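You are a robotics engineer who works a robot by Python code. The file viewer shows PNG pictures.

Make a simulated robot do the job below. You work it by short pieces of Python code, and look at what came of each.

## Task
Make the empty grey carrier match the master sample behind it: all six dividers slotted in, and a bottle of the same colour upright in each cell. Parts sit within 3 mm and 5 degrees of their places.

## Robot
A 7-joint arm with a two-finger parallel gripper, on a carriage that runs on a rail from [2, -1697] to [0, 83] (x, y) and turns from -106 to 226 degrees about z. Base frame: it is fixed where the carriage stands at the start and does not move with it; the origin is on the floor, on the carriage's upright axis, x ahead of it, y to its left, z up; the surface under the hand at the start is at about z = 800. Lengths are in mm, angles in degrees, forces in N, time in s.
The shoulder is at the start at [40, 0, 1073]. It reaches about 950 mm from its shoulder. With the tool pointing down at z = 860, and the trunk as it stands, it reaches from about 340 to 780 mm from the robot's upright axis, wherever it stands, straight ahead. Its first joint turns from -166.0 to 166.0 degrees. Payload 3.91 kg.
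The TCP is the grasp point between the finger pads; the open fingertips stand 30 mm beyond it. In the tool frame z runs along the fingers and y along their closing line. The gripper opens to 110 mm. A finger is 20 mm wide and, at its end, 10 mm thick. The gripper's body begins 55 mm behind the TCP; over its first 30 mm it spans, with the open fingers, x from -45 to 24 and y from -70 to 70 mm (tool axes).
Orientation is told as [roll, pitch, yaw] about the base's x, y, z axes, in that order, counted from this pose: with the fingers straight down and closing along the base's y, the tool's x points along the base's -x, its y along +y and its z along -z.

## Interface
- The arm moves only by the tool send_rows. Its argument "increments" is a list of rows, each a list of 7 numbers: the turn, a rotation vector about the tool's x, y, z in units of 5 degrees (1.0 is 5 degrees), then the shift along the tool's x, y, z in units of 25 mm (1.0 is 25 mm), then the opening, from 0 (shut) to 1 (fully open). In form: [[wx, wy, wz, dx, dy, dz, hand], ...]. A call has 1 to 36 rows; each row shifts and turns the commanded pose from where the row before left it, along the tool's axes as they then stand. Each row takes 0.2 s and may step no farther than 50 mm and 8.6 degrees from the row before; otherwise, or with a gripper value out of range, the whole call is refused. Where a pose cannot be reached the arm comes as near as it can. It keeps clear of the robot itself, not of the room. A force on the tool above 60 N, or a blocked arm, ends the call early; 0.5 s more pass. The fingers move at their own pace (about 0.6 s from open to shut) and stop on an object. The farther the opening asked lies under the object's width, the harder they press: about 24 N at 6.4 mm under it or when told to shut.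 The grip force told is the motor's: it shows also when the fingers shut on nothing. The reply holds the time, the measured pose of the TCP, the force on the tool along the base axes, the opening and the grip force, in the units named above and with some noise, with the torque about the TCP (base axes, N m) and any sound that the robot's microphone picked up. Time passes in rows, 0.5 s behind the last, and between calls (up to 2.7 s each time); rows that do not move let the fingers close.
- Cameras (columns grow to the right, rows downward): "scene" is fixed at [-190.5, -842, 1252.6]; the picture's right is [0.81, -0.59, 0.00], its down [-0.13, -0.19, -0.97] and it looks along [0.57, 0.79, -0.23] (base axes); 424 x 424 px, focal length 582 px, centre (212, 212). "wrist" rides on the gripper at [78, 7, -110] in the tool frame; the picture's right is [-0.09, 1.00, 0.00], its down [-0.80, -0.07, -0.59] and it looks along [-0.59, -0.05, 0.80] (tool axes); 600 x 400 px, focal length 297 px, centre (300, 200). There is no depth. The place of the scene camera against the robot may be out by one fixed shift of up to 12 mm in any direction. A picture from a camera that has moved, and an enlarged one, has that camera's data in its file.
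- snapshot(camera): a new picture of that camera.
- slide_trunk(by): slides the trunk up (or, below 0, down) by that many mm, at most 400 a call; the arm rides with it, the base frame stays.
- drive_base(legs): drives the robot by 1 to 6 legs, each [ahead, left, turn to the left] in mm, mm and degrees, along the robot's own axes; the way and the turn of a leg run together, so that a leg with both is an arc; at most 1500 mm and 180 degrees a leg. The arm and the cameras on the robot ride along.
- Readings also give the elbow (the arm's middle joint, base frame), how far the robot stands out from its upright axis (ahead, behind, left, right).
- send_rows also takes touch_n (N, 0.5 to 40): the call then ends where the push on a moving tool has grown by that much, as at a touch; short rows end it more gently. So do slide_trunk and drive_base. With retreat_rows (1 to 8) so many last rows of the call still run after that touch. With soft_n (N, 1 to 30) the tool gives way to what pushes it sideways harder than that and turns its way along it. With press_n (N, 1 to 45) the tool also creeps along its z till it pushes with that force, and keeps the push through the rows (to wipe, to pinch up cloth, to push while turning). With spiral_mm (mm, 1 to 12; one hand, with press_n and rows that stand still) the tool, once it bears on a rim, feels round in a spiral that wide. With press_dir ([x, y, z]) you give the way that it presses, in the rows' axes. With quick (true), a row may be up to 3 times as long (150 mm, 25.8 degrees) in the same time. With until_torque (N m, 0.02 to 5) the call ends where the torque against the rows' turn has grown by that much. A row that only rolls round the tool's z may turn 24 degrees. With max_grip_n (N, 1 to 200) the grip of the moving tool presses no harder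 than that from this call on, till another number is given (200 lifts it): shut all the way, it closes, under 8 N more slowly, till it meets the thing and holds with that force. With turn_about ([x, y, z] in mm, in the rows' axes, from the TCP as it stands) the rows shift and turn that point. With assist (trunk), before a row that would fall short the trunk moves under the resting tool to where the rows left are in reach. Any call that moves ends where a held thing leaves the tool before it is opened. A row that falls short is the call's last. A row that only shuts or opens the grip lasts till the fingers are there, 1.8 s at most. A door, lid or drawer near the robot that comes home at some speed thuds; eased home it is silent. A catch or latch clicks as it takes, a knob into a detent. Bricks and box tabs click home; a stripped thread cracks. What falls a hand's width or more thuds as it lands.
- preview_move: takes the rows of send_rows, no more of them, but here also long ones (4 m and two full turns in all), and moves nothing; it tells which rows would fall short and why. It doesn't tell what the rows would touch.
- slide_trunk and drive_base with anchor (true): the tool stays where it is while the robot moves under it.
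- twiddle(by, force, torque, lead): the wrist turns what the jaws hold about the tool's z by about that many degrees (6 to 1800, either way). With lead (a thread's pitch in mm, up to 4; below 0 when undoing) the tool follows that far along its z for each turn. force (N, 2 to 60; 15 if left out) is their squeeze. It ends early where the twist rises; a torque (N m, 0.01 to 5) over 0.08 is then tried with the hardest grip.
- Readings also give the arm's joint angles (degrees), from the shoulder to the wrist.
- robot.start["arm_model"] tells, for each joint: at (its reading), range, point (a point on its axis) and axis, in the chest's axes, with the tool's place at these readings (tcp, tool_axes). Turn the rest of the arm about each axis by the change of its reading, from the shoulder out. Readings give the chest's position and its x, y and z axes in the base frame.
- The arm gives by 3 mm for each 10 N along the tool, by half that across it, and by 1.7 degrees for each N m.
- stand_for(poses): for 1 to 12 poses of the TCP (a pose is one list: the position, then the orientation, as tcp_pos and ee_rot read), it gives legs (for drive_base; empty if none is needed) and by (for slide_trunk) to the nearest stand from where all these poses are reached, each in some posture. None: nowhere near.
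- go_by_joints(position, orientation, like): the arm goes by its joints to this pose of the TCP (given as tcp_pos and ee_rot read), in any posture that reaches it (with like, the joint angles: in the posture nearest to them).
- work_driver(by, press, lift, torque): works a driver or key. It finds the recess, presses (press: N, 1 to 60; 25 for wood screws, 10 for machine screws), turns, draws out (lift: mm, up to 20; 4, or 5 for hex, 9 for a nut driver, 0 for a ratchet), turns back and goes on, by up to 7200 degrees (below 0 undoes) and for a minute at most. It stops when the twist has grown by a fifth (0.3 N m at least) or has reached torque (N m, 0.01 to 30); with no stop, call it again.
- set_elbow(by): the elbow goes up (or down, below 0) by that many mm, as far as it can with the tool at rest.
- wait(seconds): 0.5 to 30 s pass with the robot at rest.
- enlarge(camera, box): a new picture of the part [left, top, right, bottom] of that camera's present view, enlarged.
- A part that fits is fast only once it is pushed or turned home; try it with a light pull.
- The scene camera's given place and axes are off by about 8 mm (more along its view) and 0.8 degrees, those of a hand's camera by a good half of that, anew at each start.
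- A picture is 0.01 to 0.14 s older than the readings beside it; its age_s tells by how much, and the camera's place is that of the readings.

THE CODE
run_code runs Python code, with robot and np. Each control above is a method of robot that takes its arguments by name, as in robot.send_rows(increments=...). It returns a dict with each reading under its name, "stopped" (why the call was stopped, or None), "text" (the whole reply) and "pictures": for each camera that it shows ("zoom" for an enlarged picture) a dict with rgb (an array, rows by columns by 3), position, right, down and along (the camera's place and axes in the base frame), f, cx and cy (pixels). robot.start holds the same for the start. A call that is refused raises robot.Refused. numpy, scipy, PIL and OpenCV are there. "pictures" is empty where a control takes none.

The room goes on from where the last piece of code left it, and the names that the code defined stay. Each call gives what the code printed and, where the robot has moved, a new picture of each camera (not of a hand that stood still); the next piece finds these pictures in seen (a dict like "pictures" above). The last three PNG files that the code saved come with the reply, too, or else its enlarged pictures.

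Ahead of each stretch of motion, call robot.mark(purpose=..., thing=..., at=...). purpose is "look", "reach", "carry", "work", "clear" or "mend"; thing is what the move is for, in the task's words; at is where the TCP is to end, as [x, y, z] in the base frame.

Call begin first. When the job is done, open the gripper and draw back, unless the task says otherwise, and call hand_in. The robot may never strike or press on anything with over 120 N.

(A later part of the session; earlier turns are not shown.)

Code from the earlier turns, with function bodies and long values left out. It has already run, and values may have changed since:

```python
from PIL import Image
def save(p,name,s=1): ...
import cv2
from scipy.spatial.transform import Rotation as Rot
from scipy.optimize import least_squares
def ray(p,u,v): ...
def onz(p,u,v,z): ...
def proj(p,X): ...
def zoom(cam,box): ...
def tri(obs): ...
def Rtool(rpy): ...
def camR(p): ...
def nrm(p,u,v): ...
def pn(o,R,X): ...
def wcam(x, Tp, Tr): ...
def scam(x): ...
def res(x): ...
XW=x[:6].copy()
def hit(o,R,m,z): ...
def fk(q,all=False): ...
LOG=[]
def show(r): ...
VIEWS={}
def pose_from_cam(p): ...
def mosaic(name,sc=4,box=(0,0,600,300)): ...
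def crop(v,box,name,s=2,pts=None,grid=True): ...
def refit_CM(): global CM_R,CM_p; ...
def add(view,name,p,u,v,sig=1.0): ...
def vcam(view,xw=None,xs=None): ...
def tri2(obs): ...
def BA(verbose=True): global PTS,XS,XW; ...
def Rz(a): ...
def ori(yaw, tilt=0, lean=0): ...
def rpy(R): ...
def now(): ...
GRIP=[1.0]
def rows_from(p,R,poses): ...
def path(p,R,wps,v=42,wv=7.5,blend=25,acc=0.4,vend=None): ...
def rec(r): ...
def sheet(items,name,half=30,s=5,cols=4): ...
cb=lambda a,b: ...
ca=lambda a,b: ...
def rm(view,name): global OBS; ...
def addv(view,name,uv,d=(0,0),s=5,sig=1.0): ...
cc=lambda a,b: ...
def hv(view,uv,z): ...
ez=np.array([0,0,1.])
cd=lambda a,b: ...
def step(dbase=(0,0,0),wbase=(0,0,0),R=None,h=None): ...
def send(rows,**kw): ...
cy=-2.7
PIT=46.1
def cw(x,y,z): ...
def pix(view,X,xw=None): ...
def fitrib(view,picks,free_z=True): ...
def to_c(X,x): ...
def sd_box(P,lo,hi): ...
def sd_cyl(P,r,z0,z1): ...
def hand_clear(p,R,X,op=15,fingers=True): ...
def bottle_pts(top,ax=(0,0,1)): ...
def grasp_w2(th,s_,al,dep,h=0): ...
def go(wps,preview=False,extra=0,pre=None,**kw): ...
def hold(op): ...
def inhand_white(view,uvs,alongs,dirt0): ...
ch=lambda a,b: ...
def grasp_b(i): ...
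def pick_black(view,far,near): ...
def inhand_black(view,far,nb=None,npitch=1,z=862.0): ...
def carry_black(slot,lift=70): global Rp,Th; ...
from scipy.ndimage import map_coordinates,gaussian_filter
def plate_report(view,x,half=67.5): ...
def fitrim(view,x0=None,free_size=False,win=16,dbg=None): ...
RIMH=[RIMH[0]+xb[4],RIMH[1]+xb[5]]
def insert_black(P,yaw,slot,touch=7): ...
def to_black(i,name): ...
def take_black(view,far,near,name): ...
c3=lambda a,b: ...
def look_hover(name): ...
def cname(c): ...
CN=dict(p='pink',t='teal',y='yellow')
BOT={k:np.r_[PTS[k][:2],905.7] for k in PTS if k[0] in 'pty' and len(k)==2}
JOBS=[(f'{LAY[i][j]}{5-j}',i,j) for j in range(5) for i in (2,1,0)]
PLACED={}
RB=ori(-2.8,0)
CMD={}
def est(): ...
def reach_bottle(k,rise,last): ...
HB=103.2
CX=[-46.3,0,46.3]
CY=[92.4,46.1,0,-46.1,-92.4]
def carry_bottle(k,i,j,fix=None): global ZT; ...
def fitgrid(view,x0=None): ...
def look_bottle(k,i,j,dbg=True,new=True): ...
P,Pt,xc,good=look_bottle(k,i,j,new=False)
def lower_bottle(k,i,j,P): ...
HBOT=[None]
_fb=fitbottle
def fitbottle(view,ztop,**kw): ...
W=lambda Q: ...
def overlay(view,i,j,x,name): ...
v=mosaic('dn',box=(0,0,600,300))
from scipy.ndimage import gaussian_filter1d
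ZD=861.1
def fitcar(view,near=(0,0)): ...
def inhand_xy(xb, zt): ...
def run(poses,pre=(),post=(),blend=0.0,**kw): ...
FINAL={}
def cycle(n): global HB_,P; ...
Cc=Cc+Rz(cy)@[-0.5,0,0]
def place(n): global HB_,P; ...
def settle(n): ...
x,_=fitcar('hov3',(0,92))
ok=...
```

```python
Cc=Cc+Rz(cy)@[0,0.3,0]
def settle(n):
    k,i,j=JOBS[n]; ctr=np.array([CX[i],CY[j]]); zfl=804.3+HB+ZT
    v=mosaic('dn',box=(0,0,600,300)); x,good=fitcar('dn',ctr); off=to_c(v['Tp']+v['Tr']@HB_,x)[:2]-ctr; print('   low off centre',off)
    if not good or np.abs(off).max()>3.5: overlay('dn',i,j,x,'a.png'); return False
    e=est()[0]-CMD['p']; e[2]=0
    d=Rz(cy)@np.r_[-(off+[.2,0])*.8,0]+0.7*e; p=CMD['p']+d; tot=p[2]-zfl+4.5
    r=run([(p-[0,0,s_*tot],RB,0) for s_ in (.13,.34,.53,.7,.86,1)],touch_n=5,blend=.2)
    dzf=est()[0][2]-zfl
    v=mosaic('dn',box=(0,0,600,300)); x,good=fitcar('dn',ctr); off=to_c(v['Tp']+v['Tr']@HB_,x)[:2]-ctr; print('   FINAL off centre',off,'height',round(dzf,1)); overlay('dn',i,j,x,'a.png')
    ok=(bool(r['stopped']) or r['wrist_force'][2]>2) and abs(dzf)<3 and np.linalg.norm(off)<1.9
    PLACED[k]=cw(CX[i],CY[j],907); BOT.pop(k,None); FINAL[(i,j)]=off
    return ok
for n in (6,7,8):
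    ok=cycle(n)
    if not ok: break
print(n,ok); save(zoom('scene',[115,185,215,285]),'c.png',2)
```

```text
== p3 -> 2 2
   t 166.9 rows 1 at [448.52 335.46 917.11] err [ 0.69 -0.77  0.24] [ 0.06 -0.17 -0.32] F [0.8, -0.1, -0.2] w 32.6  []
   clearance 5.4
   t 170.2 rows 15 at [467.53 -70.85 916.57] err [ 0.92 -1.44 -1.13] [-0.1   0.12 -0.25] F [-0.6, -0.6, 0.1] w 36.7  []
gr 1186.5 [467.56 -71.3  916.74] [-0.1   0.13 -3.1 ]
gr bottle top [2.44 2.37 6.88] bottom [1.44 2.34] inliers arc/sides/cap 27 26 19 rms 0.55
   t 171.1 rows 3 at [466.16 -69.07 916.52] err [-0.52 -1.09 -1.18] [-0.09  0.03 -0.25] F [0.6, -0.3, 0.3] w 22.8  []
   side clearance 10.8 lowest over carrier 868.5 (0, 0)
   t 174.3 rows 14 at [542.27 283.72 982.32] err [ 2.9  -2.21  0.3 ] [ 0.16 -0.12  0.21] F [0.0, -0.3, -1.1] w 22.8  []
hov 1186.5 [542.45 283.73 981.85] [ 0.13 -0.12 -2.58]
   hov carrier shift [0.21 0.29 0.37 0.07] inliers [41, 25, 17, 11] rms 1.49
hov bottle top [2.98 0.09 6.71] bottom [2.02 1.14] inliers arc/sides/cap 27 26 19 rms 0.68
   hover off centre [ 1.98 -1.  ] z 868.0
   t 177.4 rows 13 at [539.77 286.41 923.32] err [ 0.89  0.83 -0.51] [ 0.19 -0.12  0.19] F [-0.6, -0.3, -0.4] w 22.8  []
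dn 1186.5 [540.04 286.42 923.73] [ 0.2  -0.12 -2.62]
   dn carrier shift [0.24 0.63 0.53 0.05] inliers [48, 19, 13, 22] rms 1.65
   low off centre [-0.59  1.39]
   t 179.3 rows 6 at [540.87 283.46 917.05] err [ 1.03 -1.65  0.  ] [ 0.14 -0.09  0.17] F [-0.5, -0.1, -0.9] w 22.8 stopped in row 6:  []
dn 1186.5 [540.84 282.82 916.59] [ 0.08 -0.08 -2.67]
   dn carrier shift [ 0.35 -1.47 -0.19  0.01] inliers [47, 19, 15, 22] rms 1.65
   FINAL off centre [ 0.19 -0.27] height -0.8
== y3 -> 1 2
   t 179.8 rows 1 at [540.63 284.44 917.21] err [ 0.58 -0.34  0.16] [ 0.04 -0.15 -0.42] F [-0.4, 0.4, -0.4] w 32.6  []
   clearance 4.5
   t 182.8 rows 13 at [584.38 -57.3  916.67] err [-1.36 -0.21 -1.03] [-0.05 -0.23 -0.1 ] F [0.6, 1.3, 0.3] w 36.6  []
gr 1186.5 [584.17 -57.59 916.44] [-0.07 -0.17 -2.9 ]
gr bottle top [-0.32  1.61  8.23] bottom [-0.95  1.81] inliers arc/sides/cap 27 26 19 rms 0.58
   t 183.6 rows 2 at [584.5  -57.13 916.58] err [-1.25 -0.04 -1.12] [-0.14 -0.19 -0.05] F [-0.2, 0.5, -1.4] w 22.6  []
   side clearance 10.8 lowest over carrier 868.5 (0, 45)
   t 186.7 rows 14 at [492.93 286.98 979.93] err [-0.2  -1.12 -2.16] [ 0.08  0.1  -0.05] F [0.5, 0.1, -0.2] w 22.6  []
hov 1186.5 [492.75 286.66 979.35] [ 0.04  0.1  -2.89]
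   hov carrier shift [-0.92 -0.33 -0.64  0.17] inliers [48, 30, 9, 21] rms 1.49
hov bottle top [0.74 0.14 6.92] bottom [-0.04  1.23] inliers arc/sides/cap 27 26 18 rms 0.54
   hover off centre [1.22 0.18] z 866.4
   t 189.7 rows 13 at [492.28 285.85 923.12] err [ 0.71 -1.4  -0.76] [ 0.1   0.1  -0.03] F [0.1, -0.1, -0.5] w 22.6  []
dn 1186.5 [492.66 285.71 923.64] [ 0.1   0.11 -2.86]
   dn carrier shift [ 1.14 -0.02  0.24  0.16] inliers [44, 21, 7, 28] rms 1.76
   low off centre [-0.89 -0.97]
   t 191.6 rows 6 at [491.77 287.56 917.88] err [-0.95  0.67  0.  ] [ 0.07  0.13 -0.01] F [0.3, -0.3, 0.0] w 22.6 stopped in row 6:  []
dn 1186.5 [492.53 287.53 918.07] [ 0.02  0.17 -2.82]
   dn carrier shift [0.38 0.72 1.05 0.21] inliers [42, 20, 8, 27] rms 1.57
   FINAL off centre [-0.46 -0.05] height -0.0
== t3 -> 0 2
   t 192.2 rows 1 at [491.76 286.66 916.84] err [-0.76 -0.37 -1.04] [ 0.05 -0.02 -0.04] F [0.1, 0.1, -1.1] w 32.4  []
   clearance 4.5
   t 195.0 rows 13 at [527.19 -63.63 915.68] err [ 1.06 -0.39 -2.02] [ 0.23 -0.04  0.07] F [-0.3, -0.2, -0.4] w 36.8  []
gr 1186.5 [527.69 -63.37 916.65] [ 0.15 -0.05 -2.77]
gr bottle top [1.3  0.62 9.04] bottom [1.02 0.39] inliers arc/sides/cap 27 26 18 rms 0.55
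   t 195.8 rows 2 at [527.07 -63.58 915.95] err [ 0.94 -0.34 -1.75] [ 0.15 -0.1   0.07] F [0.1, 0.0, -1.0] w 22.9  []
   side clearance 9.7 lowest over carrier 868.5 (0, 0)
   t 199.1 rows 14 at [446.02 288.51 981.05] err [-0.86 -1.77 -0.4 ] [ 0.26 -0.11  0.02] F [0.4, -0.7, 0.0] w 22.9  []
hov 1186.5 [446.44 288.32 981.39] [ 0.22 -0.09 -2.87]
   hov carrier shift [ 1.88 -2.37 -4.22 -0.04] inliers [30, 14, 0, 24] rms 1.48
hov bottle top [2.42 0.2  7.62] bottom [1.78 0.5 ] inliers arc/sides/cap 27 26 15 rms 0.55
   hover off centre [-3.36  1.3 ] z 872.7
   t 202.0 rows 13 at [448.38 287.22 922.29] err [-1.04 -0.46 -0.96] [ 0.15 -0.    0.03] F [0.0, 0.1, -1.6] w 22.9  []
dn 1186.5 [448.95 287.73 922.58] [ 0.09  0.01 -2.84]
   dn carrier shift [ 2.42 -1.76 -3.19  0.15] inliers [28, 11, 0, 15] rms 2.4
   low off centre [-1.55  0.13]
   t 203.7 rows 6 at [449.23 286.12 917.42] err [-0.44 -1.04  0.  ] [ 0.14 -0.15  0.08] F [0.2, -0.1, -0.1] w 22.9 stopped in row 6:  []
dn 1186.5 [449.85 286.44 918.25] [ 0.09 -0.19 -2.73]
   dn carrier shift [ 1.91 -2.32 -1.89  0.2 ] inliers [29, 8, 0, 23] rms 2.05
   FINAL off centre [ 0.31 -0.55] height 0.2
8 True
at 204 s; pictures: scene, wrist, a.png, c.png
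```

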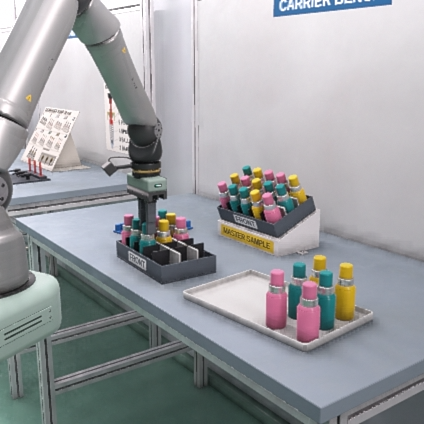

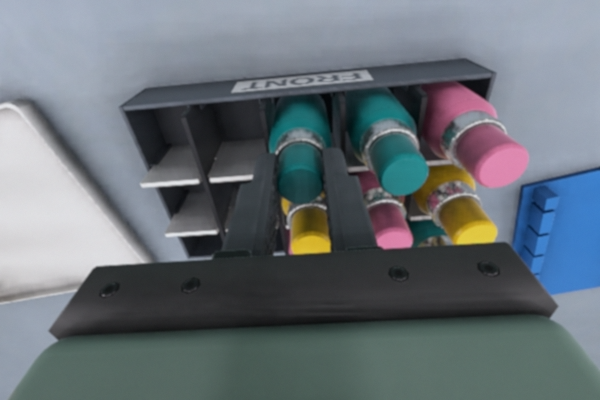

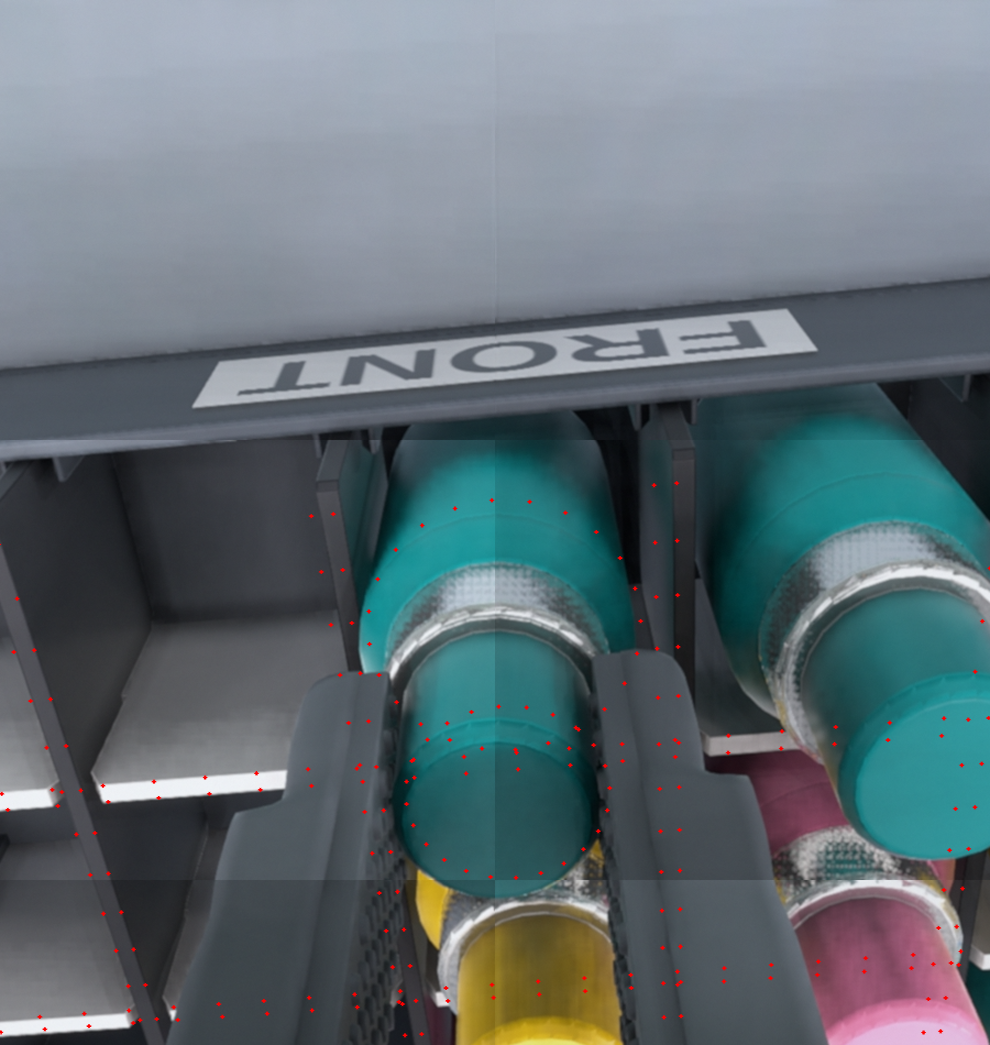

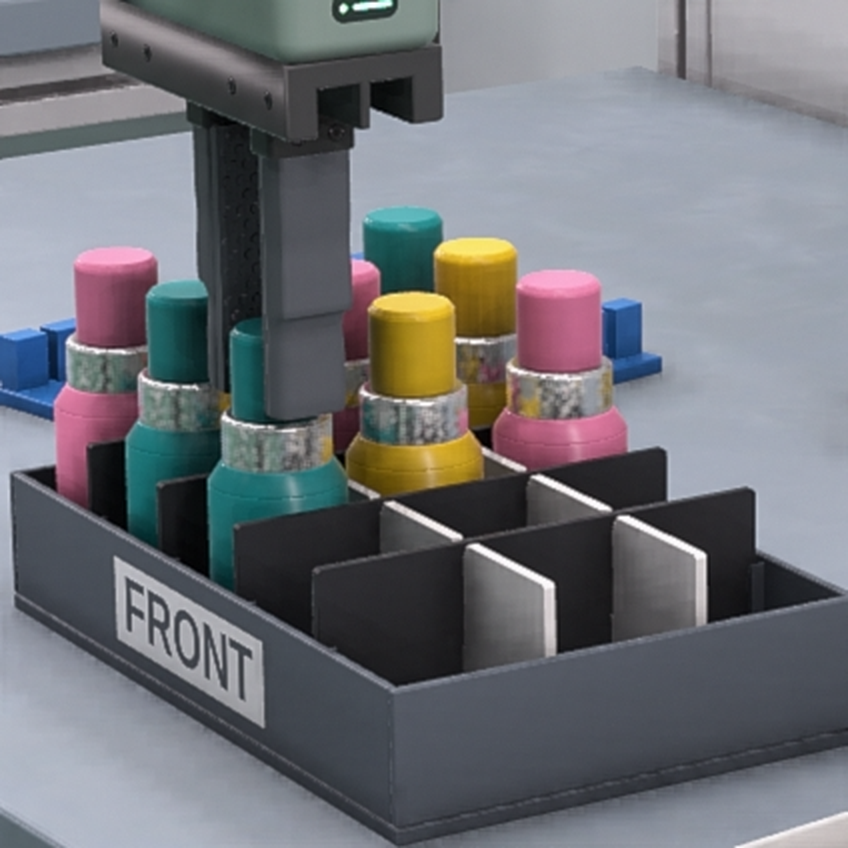

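```python
def hidden(view,X,bots,held=True):
    v=VIEWS[view]; o=vcam(view)[0]; t=np.linspace(0.01,.75,90); Q=X[:,None]+(o-X)[:,None]*t[None,:,None]; hid=np.zeros(len(X),bool)
    tops=list(bots)+([v['Tp']+v['Tr']@[0,0,11]] if held else [])
    for b in tops:
        dz=b[2]-Q[...,2]; rad=np.where(dz<-2,0,np.where(dz<22,14.5,np.where(dz<35,17.5,np.where(dz<105,20.7,0))))
        hid|=(np.hypot(Q[...,0]-b[0],Q[...,1]-b[1])<rad).any(1)
    Tq=(Q-v['Tp'])@v['Tr']; hid|=((np.abs(Tq[...,0])<12)&(np.abs(Tq[...,1])<np.where(Tq[...,2]>7,24,30))&(Tq[...,2]<31.5)).any(1)
    return hid
def fitcar(view,near=(0,0),bots=None,held=True,dbg=None):
    v=VIEWS[view]; rgb=v['rgb'].astype(np.float32); g=np.log(cv2.GaussianBlur(rgb.mean(2),(0,0),1.0)+10); gb=cv2.GaussianBlur(rgb[...,2],(0,0),.8)
    sat=(rgb.max(2)-rgb.min(2))/(rgb.max(2)+25)
    P=[];N=[];K_=[]
    for a in(-.5,.5):
        for j in range(5):
            for t in np.linspace(-17,17,10): P.append([a*PIT,(2-j)*PIT+t,ZD]);N.append([1,0,0]);K_.append(0)
    for b in(-1.5,-.5,.5,1.5):
        for i in range(3):
            for t in np.linspace(-18,18,10): P.append([(i-1)*PIT+t,b*PIT,ZD]);N.append([0,1,0]);K_.append(1)
    for sg in(1,-1):
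        for t in np.linspace(-112,112,40): P.append([sg*RIMH[0],t,841]);N.append([sg,0,0]);K_.append(2)
        for t in np.linspace(-66,66,26): P.append([t,sg*RIMH[1],841]);N.append([0,sg,0]);K_.append(3)
    for t in np.linspace(-112,112,40): P.append([-RIMH[0],t,ZBOT]);N.append([-1,0,0]);K_.append(4)
    P=np.array(P);N=np.array(N,float);K_=np.array(K_); wt=1/np.sqrt(1+(np.hypot(*(P[:,:2]-near).T)/70)**2); wt[K_==4]*=.6
    oc=Rz(cy).T@(vcam(view)[0]-np.r_[Cc[:2],0]); side=((P-oc)*N).sum(1); vis=(K_<2)|np.where(K_==4,side<-5,side>1)
    W=lambda x,P: np.r_[Cc[:2],0]+(x[:3]+P@Rz(x[3]).T)@Rz(cy).T
    x=np.array([0,0,.4,0.]); smp=lambda im,u: map_coordinates(im,[u[...,1]-.5,u[...,0]-.5],order=1,mode='nearest')
    u=pix(view,W(x,P)); vis&=~hidden(view,W(x,P),list(PLACED.values()) if bots is None else bots,held)&(u[:,0]>30)&(u[:,0]<2370)&(u[:,1]>25)&(u[:,1]<1062-(u[:,0]-400)*.056-30)
    for w in(3.5,1.0,0.8):
        ss=np.arange(-w,w+.01,.05); X=W(x,P); Nw=N@Rz(cy+x[3]).T
        at=lambda d: pix(view,X[:,None]+(ss[None,:,None]+d)*Nw[:,None])
        rise=smp(g,at(-1.1))-smp(g,at(-1.9)); fall=smp(g,at(1.1))-smp(g,at(1.9))
        sc=np.where(np.minimum(rise,fall)>.02,np.sqrt(np.abs(rise*fall)),0)*(smp(sat,at(0))<.18)
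        o1,o2,i1=smp(gb,at(.35)),smp(gb,at(2.)),smp(gb,at(-.35))
        sr=np.clip((o1-i1)/o2,0,1)*(o2>115)*(np.abs(o1/o2-1)<.1)*(smp(sat,at(1.5))<.24)*(smp(sat,at(-1.2))<.3)
        sc=gaussian_filter1d(np.where(K_[:,None]<2,sc,sr),4,axis=1)*vis[:,None]
        if w>3:
            nrmd=np.minimum(sc,.25)*wt[:,None]
            for ax in(0,1):
                sel=N[:,ax]!=0; tot=np.where(N[sel,ax][:,None]>0,nrmd[sel],nrmd[sel][:,::-1]).sum(0); x[ax]=ss[gaussian_filter1d(tot,6).argmax()]
            continue
        k=sc.argmax(1); u=pix(view,X); m=at(0)[np.arange(len(k)),k]
        t=pix(view,X+np.cross(Nw,ez))-u; n=np.c_[t[:,1],-t[:,0]]; n/=np.linalg.norm(n,axis=1)[:,None]
        ok=vis&(sc.max(1)>.05)&(k>0)&(k<len(ss)-1)
        f=lambda y: np.r_[(((pix(view,W(y,P))-m)*n).sum(1)*wt)[ok],(y[2]-.4)*2,y[3]*10,y[:2]*.05]
        S=least_squares(lambda y:(lambda r_:np.r_[np.sign(r_[:-4])*np.sqrt(2*(np.sqrt(1+r_[:-4]**2)-1)),r_[-4:]])(f(y)),x); x=S.x
    rr=f(x)[:-4]/wt[ok]; cnt=[int((K_[ok]==c).sum()) for c in range(5)]
    print('  ',view,'carrier shift',x,'found',cnt,'of',[int((vis&(K_==c)).sum()) for c in range(5)],'rms',np.sqrt((rr**2).mean()).round(2))
    if dbg: crop(v,(300,0,2200,1080),dbg,.7,pts=m[ok])
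    return x,(cnt[0]+cnt[2]+cnt[4]>=8 and cnt[1]+cnt[3]>=8 and np.abs(x[:3]).max()<3)
ZBOT=800.3
order=[k for k,_,_ in JOBS]
for n in (3,4,5,6,7,8): fitcar(f'hov{n}',(CX[JOBS[n][1]],CY[JOBS[n][2]]),bots=[PLACED[k] for k in order[:n]])
x,_=fitcar('dn',(CX[0],CY[2]),bots=[PLACED[k] for k in order[:8]],dbg='b.png'); v=VIEWS['dn']
off=to_c(v['Tp']+v['Tr']@HB_,x)[:2]-[CX[0],CY[2]]; print(off); overlay('dn',0,2,x,'a.png')
```

```text
hov3 carrier shift [-0.15  0.16  0.64 -0.01] found [80, 53, 21, 22, 0] of [80, 77, 24, 25, 0] rms 0.84
   hov4 carrier shift [ 0.27 -0.25  0.92 -0.1 ] found [75, 59, 14, 28, 11] of [75, 96, 15, 31, 12] rms 0.96
   hov5 carrier shift [ 1.49  0.65  0.72 -0.11] found [52, 28, 10, 26, 33] of [52, 64, 12, 31, 40] rms 1.0
   hov6 carrier shift [0.24 0.36 0.43 0.03] found [55, 40, 16, 14, 0] of [55, 61, 18, 19, 0] rms 1.15
   hov7 carrier shift [-0.81 -0.38 -0.52  0.03] found [65, 48, 8, 14, 10] of [65, 75, 8, 28, 10] rms 1.07
   hov8 carrier shift [-0.04 -0.5   0.03 -0.1 ] found [37, 18, 3, 25, 38] of [37, 43, 4, 29, 40] rms 1.08
   dn carrier shift [ 0.18 -0.62  1.13  0.04] found [27, 16, 0, 23, 26] of [27, 33, 0, 28, 40] rms 1.35
[ 2.03 -2.38]
at 204 s; pictures: b.png, a.png
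```

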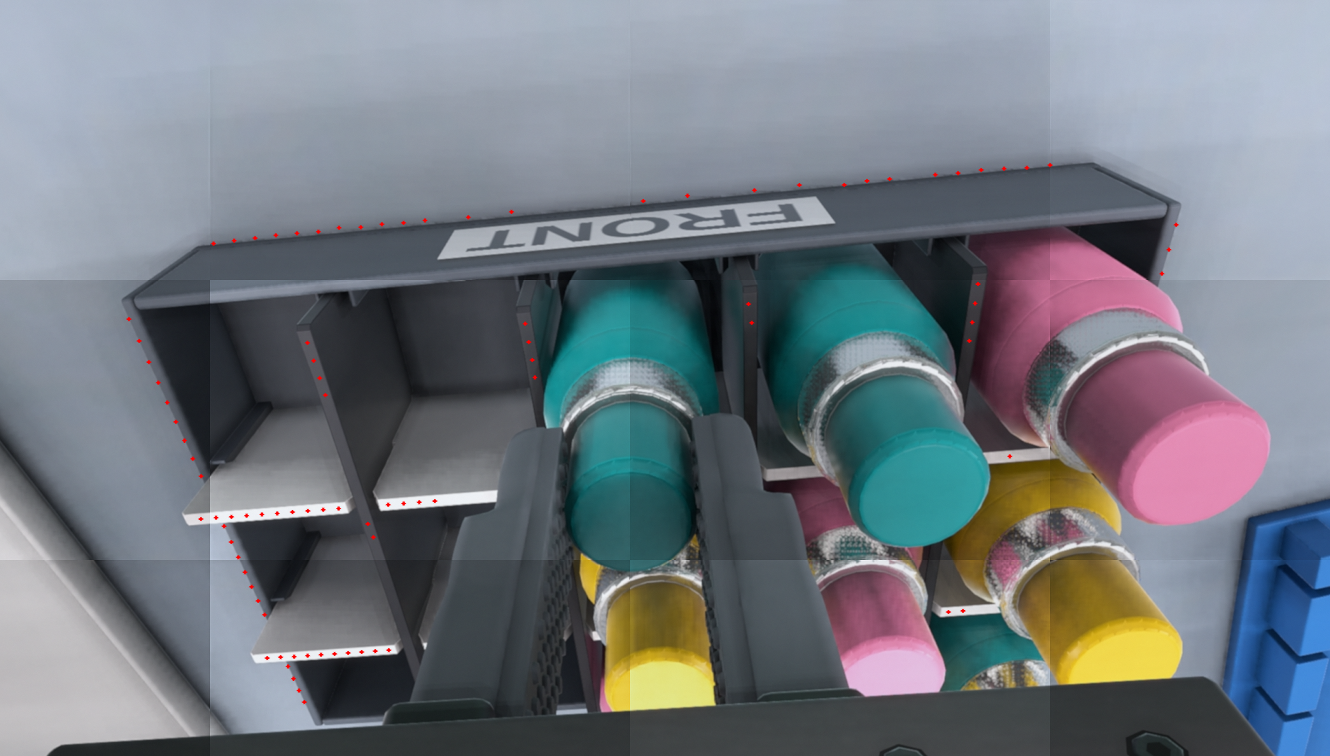

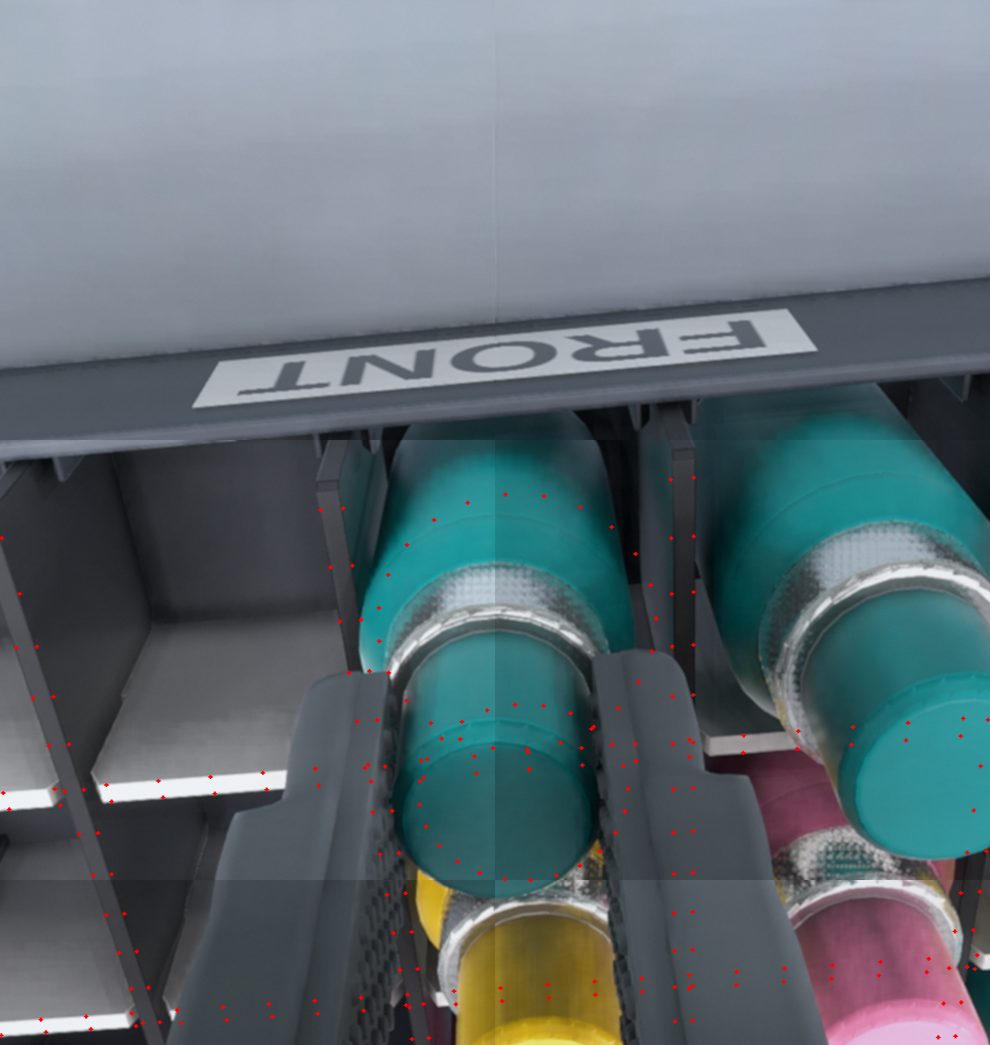

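```python
def trim(n,off):
    k,i,j=JOBS[n]; ctr=np.array([CX[i],CY[j]]); e=est()[0]-CMD['p']; e[2]=0
    p=CMD['p']+Rz(cy)@np.r_[-off*.85,0]+.5*e
    robot.mark(purpose='carry',thing=CN[k[0]]+' bottle',at=p.tolist())
    r=run([(CMD['p']*.6+p*.4+[0,0,1.5],RB,0),(p+[0,0,1.5],RB,0),(p+[0,0,.3],RB,0),(p-[0,0,.9],RB,0),(p-[0,0,2.1],RB,0),(p-[0,0,3.3],RB,0)],touch_n=5,blend=.2)
    v=mosaic('dn',box=(0,0,600,300)); x,good=fitcar('dn',ctr,bots=[b for q,b in PLACED.items() if q!=k]); off=to_c(v['Tp']+v['Tr']@HB_,x)[:2]-ctr; print('   FINAL off centre',off); overlay('dn',i,j,x,'a.png'); FINAL[(i,j)]=off
trim(8,off)
```

```text
t 205.4 rows 6 at [448.5  288.92 917.38] err [0.72 0.28 0.  ] [ 0.25 -0.06  0.1 ] F [0.4, -0.1, -0.6] w 22.9 stopped in row 6:  []
dn 1186.5 [448.59 288.43 917.37] [ 0.2   0.01 -2.7 ]
   dn carrier shift [ 0.25 -0.52  0.19  0.07] found [27, 15, 0, 23, 28] of [27, 33, 0, 28, 40] rms 1.71
   FINAL off centre [ 0.23 -0.28]
at 205 s; pictures: scene, wrist, a.png
```

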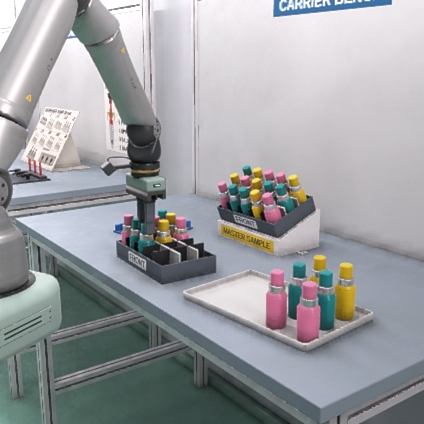

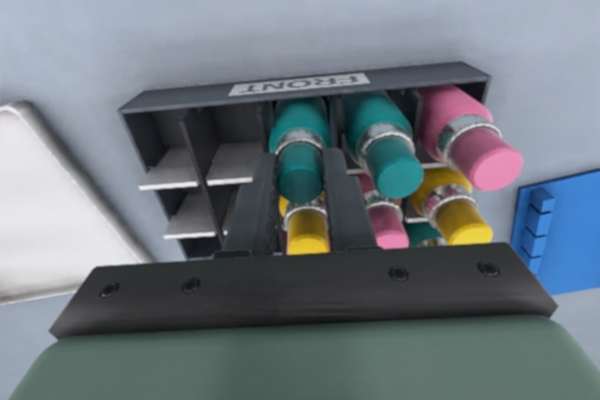

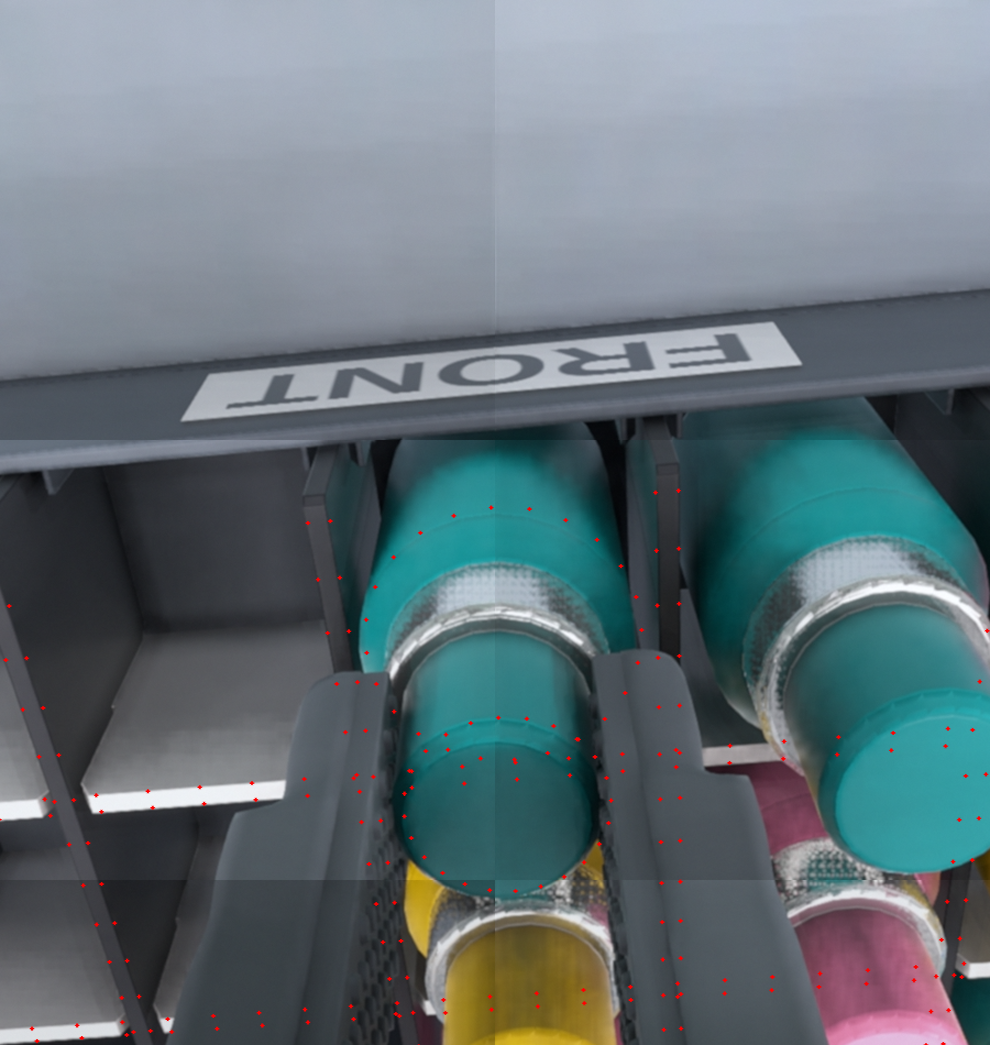

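```python
for n in (9,10,11):
    ok=cycle(n)
    if not ok: break
    Image.open('a.png').save(f'o{n}.png')
print(n,ok); save(zoom('scene',[115,185,225,295]),'c.png',2)
```

```text
== p2 -> 2 3
   t 205.9 rows 1 at [448.47 289.32 918.21] err [0.55 0.62 0.83] [-0.31  0.2  -0.03] F [-0.1, -1.1, 0.6] w 32.9  []
   clearance 4.1
   t 209.2 rows 15 at [ 471.22 -130.4   919.84] err [-1.87 -1.14  2.14] [-0.24  0.08 -0.23] F [0.1, 0.0, -0.3] w 36.9  []
gr 1186.5 [ 471.04 -130.4   920.08] [-0.18  0.03 -3.05]
gr bottle top [ 0.41  1.61 10.49] bottom [-0.6   1.62] inliers arc/sides/cap 27 26 19 rms 0.53
   t 210.0 rows 2 at [ 471.33 -130.22  920.44] err [-1.75 -0.96  2.74] [-0.21  0.02 -0.2 ] F [0.6, 0.5, 0.5] w 22.9  []
   side clearance 11.1 lowest over carrier 868.5 (0, 0)
   t 213.3 rows 14 at [537.28 238.4  984.9 ] err [ 0.07 -1.48 -1.04] [-0.26  0.02 -0.24] F [-1.0, 0.6, -0.6] w 22.9  []
hov 1186.5 [537.86 237.5  985.41] [-0.23  0.02 -3.07]
   hov carrier shift [ 0.65 -0.96  1.22 -0.05] found [46, 28, 8, 13, 0] of [46, 47, 9, 20, 0] rms 1.2
hov bottle top [ 1.58  0.15 10.11] bottom [0.48 1.25] inliers arc/sides/cap 27 26 19 rms 0.68
   hover off centre [ 0.55 -0.56] z 866.7
   t 216.3 rows 13 at [537.13 238.94 926.62] err [ 0.61 -0.56 -1.13] [-0.28  0.1  -0.18] F [-1.4, 0.6, -0.4] w 22.9  []
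dn 1186.5 [537.37 238.88 926.83] [-0.26  0.07 -2.97]
   dn carrier shift [-0.02  0.    0.14  0.04] found [48, 28, 6, 18, 0] of [48, 42, 6, 20, 0] rms 1.47
   low off centre [ 0.48 -0.31]
   t 218.1 rows 6 at [535.56 238.8  920.8 ] err [-0.91 -0.53  0.  ] [-0.25 -0.02 -0.18] F [-0.7, -0.2, 0.4] w 22.9 stopped in row 6:  []
dn 1186.5 [535.02 239.1  920.1 ] [-0.19 -0.06 -2.97]
   dn carrier shift [-0.89  0.47  0.19 -0.01] found [54, 28, 6, 1, 0] of [54, 40, 6, 20, 0] rms 1.22
   FINAL off centre [-0.7  -0.48] height -0.9
== t2 -> 1 3
   t 218.7 rows 1 at [535.56 238.79 920.75] err [-0.73 -0.43 -0.05] [-0.2  -0.01 -0.15] F [0.8, -0.5, -0.2] w 32.7  []
   clearance 4.9
   t 221.9 rows 14 at [ 533.49 -124.84  917.73] err [ 1.28 -1.65  0.03] [ 0.06  0.06 -0.16] F [0.6, -0.5, 0.0] w 35.7  []
gr 1186.5 [ 533.57 -124.78  917.46] [ 0.01  0.03 -3.02]
gr bottle top [ 2.07  1.89 11.07] bottom [1.72 1.91] inliers arc/sides/cap 26 26 18 rms 0.64
   t 222.6 rows 2 at [ 533.45 -124.78  918.14] err [ 1.24 -1.58  0.44] [ 0.04  0.05 -0.16] F [0.0, 0.4, 0.6] w 22.6  []
   side clearance 10.7 lowest over carrier 868.5 (0, 0)
   t 225.8 rows 14 at [490.82 241.45 982.63] err [-0.13 -0.61 -1.02] [ 0.    0.12 -0.12] F [-0.7, 0.3, -0.4] w 22.6  []
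hov 1186.5 [490.24 241.7  982.45] [-0.11  0.04 -2.94]
   hov carrier shift [-0.99  1.08  0.11  0.06] found [54, 34, 1, 18, 2] of [54, 52, 1, 28, 2] rms 1.1
hov bottle top [3.09 0.1  9.89] bottom [2.49 0.63] inliers arc/sides/cap 27 23 19 rms 0.51
   hover off centre [-1.87 -1.05] z 867.2
   t 228.8 rows 13 at [492.94 241.22 927.43] err [ 0.35 -1.4   1.99] [ 0.05  0.06 -0.14] F [1.1, 0.9, -0.7] w 22.6  []
dn 1186.5 [493.58 240.94 927.17] [-0.    0.02 -2.99]
   dn carrier shift [ 1.01  0.75  0.61 -0.  ] found [38, 27, 0, 22, 2] of [38, 40, 1, 27, 2] rms 1.5
   low off centre [-0.41 -1.11]
   t 230.6 rows 6 at [493.57 242.27 919.06] err [ 0.49 -0.12  0.  ] [ 0.01 -0.   -0.13] F [0.3, -0.5, -0.3] w 22.6 stopped in row 6:  []
dn 1186.5 [493.63 242.73 918.71] [-0.08 -0.   -2.96]
   dn carrier shift [ 0.18  1.14 -0.36  0.04] found [34, 29, 0, 24, 3] of [34, 40, 0, 27, 3] rms 1.57
   FINAL off centre [0.4  0.14] height -0.4
== y2 -> 0 3
   t 231.2 rows 1 at [493.12 242.26 919.56] err [-0.06 -0.11  0.51] [ 0.02 -0.08 -0.12] F [0.1, 0.1, -0.2] w 32.6  []
   clearance 5.2
   t 234.3 rows 14 at [ 593.49 -117.38  918.49] err [ 1.56 -0.31  0.79] [ 0.18 -0.01 -0.03] F [-0.1, 0.5, -0.3] w 35.5  []
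gr 1186.5 [ 593.18 -116.86  918.29] [ 0.16 -0.   -2.85]
gr bottle top [ 2.68  1.1  10.26] bottom [2.   0.96] inliers arc/sides/cap 27 26 19 rms 0.6
   t 235.1 rows 2 at [ 592.73 -117.13  918.41] err [ 0.8  -0.06  0.71] [ 0.19 -0.06 -0.03] F [1.1, 0.3, 0.3] w 22.5  []
   side clearance 11.1 lowest over carrier 868.5 (0, 45)
   t 238.4 rows 15 at [446.6  245.07 985.36] err [1.89 0.84 1.45] [-0.05 -0.09  0.02] F [0.7, 0.7, -2.0] w 22.5  []
hov 1186.5 [447.29 244.05 985.81] [-0.09 -0.08 -2.86]
   hov carrier shift [ 1.65  0.46  1.09 -0.02] found [20, 16, 0, 17, 39] of [20, 31, 2, 21, 40] rms 0.94
hov bottle top [3.19 0.05 8.65] bottom [2.2  0.37] inliers arc/sides/cap 27 26 17 rms 0.67
   hover off centre [-0.3  -0.34] z 869.3
   t 241.4 rows 13 at [445.76 245.24 925.33] err [-0.29  0.14 -0.38] [-0.03 -0.07  0.  ] F [-0.4, 0.4, -0.6] w 22.5  []
dn 1186.5 [445.52 245.38 925.56] [-0.05 -0.04 -2.9 ]
   dn carrier shift [-1.09  0.78  1.12 -0.1 ] found [9, 10, 0, 18, 33] of [9, 20, 0, 20, 40] rms 1.54
   low off centre [0.6 0.6]
   t 243.2 rows 6 at [445.76 244.14 919.67] err [ 0.6  -0.62  0.  ] [-0.12 -0.09  0.03] F [-0.6, -0.3, 0.0] w 22.5 stopped in row 6:  []
dn 1186.5 [446.03 244.08 920.05] [-0.13 -0.1  -2.84]
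   dn carrier shift [ 0.1   0.06  1.04 -0.05] found [8, 10, 0, 17, 31] of [8, 19, 0, 19, 40] rms 1.5
   FINAL off centre [ 0.04 -0.07] height -0.0
11 True
at 243 s; pictures: scene, wrist, a.png, o11.png, c.png
```

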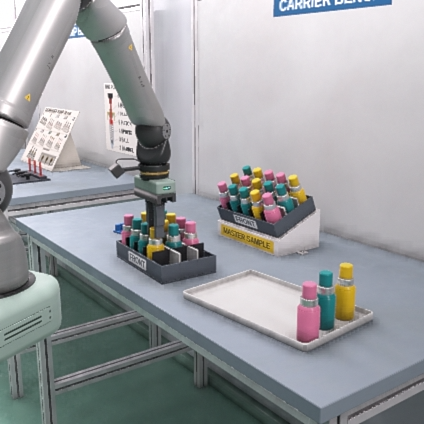

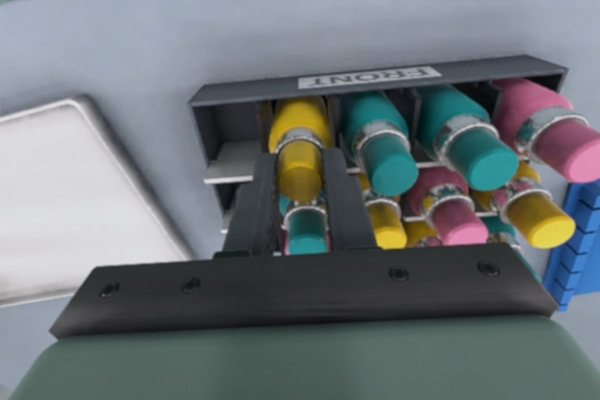

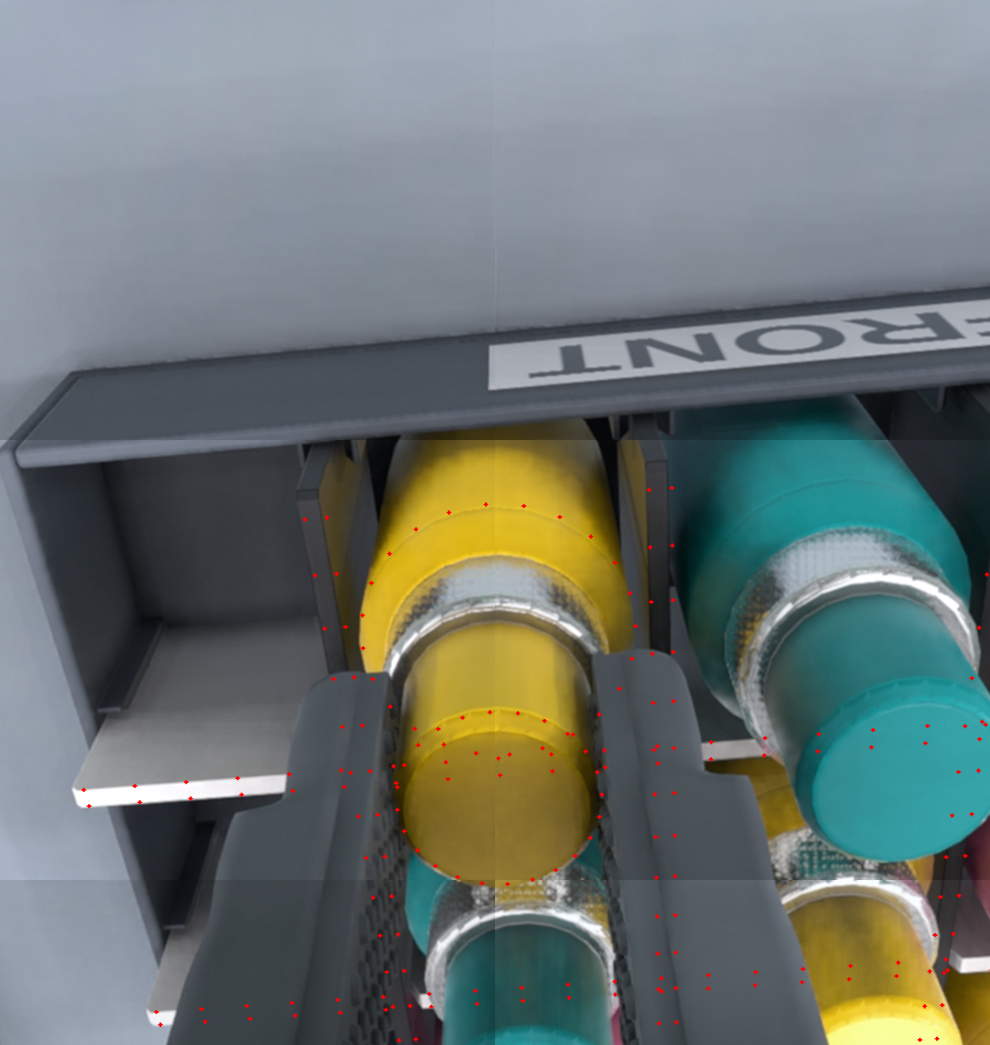

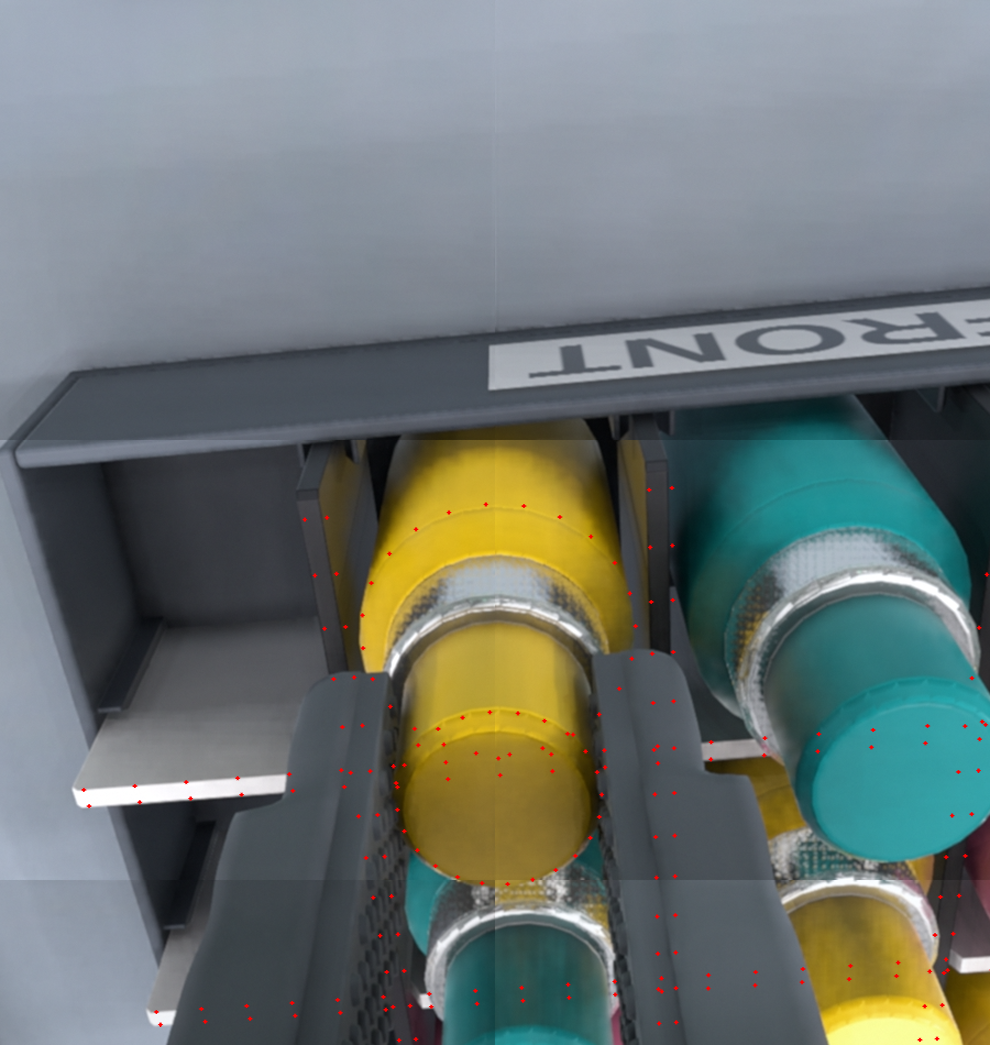

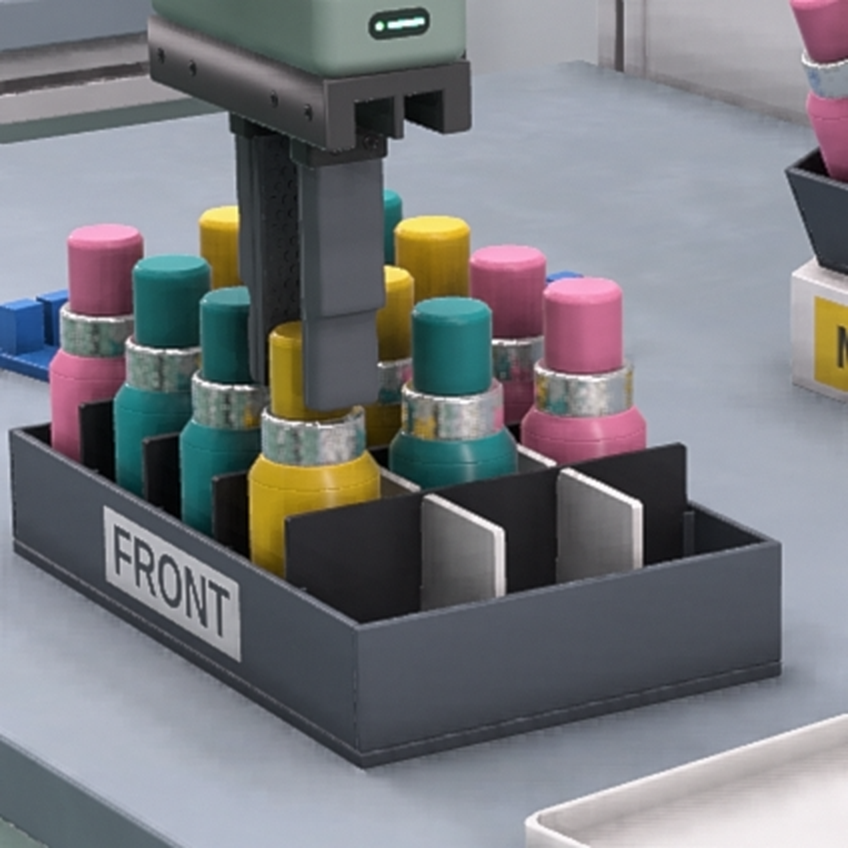

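```python
for n in (12,13):
    ok=cycle(n)
    if n==12: overlay('dn',2,4,fitcar('dn',(CX[2],CY[4]),bots=[b for q,b in PLACED.items() if q!='y1'])[0],'b.png')
    if not ok: break
print(n,ok); save(zoom('scene',[115,185,225,295]),'c.png',2)
```

```text
== y1 -> 2 4
   t 243.8 rows 1 at [446.06 244.64 919.62] err [ 0.78  0.   -0.05] [-0.1  -0.07  0.03] F [0.3, 0.3, -0.5] w 32.7  []
   clearance 5.2
   t 247.5 rows 16 at [ 598.9  -178.3   915.93] err [ 0.73 -1.14 -1.77] [ 0.23 -0.05  0.25] F [0.0, -0.5, -0.4] w 36.0  []
gr 1186.5 [ 598.89 -178.1   915.26] [ 0.17  0.01 -2.6 ]
gr bottle top [1.79 1.24 8.32] bottom [1.02 1.03] inliers arc/sides/cap 27 26 19 rms 0.52
   t 248.2 rows 2 at [ 598.89 -178.19  915.88] err [ 0.72 -1.03 -1.82] [ 0.24 -0.05  0.25] F [-0.3, 0.3, 0.0] w 22.7  []
   side clearance 11.3 lowest over carrier 868.5 (0, 0)
   t 251.5 rows 14 at [534.88 195.23 979.08] err [-0.14  1.61 -2.3 ] [ 0.12 -0.04  0.25] F [0.3, 0.4, -0.2] w 22.7  []
hov 1186.5 [534.86 195.06 978.86] [ 0.05  0.02 -2.6 ]
   hov carrier shift [-0.54  0.6   0.23  0.05] found [33, 22, 2, 4, 0] of [33, 30, 2, 18, 0] rms 0.73
hov bottle top [2.23 0.09 7.67] bottom [1.64 0.67] inliers arc/sides/cap 27 26 19 rms 0.73
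   hover off centre [-1.02  1.56] z 865.8
   t 254.6 rows 13 at [535.56 193.92 922.4 ] err [-0.11  0.86 -0.77] [0.1  0.02 0.23] F [-0.3, -0.8, -0.4] w 22.7  []
dn 1186.5 [535.62 193.94 922.5 ] [ 0.01  0.14 -2.64]
   dn carrier shift [-0.16  0.58 -0.39  0.09] found [29, 23, 1, 6, 0] of [29, 28, 1, 16, 0] rms 1.11
   low off centre [-0.87  0.38]
   t 256.2 rows 6 at [535.69 193.14 917.43] err [-0.41 -0.27  0.  ] [0.14 0.08 0.23] F [0.4, 0.3, -0.2] w 22.7 stopped in row 6:  []
dn 1186.5 [535.09 193.39 917.67] [ 0.08  0.16 -2.63]
   dn carrier shift [-1.65  0.72  0.88  0.06] found [29, 21, 1, 6, 0] of [31, 27, 1, 16, 0] rms 1.2
   FINAL off centre [ 0.12 -0.17] height 0.3
   dn carrier shift [-1.65  0.72  0.88  0.06] found [29, 21, 1, 6, 0] of [31, 27, 1, 16, 0] rms 1.2
== t1 -> 1 4
   t 256.8 rows 1 at [537.06 192.44 917.53] err [ 1.04 -0.92  0.1 ] [0.16 0.02 0.15] F [-0.4, -0.5, -0.1] w 32.3  []
   clearance 5.4
   t 260.1 rows 14 at [ 538.65 -182.6   919.57] err [-0.01  0.38  1.87] [-0.21 -0.01 -0.02] F [-0.5, 0.4, 1.0] w 36.5  []
gr 1186.5 [ 538.51 -183.09  919.54] [-0.23  0.07 -2.84]
gr bottle top [ 0.71  0.22 12.62] bottom [0.52 0.68] inliers arc/sides/cap 27 26 19 rms 0.51
   t 260.8 rows 2 at [ 538.67 -182.6   919.74] err [0.01 0.38 2.04] [-0.3  -0.06 -0.02] F [0.0, 0.3, 1.9] w 22.6  []
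   side clearance 10.6 lowest over carrier 868.5 (0, 0)
   t 264.2 rows 14 at [489.8  195.32 983.12] err [ 1.03 -0.49 -2.12] [-0.2  -0.01 -0.03] F [-0.7, 0.6, -0.5] w 22.6  []
hov 1186.5 [489.81 195.94 983.54] [-0.19  0.06 -2.87]
   hov carrier shift [-0.13  1.47  0.22 -0.01] found [42, 31, 1, 1, 0] of [42, 40, 1, 16, 0] rms 0.95
hov bottle top [ 1.88  0.12 11.49] bottom [1.44 0.92] inliers arc/sides/cap 27 26 19 rms 0.53
   hover off centre [ 0.05 -0.76] z 866.6
   t 267.3 rows 13 at [489.09 196.96 928.45] err [-0.14  0.71  1.41] [-0.27 -0.02 -0.04] F [-0.5, -0.1, -0.4] w 22.6  []
dn 1186.5 [489.58 196.83 928.  ] [-0.24  0.02 -2.88]
   dn carrier shift [0.26 0.63 0.38 0.01] found [21, 19, 1, 5, 0] of [21, 31, 1, 15, 0] rms 1.24
   low off centre [-0.57  0.86]
   t 269.1 rows 6 at [490.15 196.51 919.7 ] err [0.77 0.4  0.  ] [-0.32 -0.11 -0.01] F [0.5, 1.2, 0.0] w 22.6 stopped in row 6:  []
dn 1186.5 [490.81 196.51 920.  ] [-0.34 -0.04 -2.83]
   dn carrier shift [ 0.89  0.22 -0.31  0.05] found [19, 22, 0, 1, 0] of [19, 29, 0, 16, 0] rms 1.25
   FINAL off centre [0.12 0.82] height -1.3
13 True
at 269 s; pictures: scene, wrist, b.png, a.png, c.png
```

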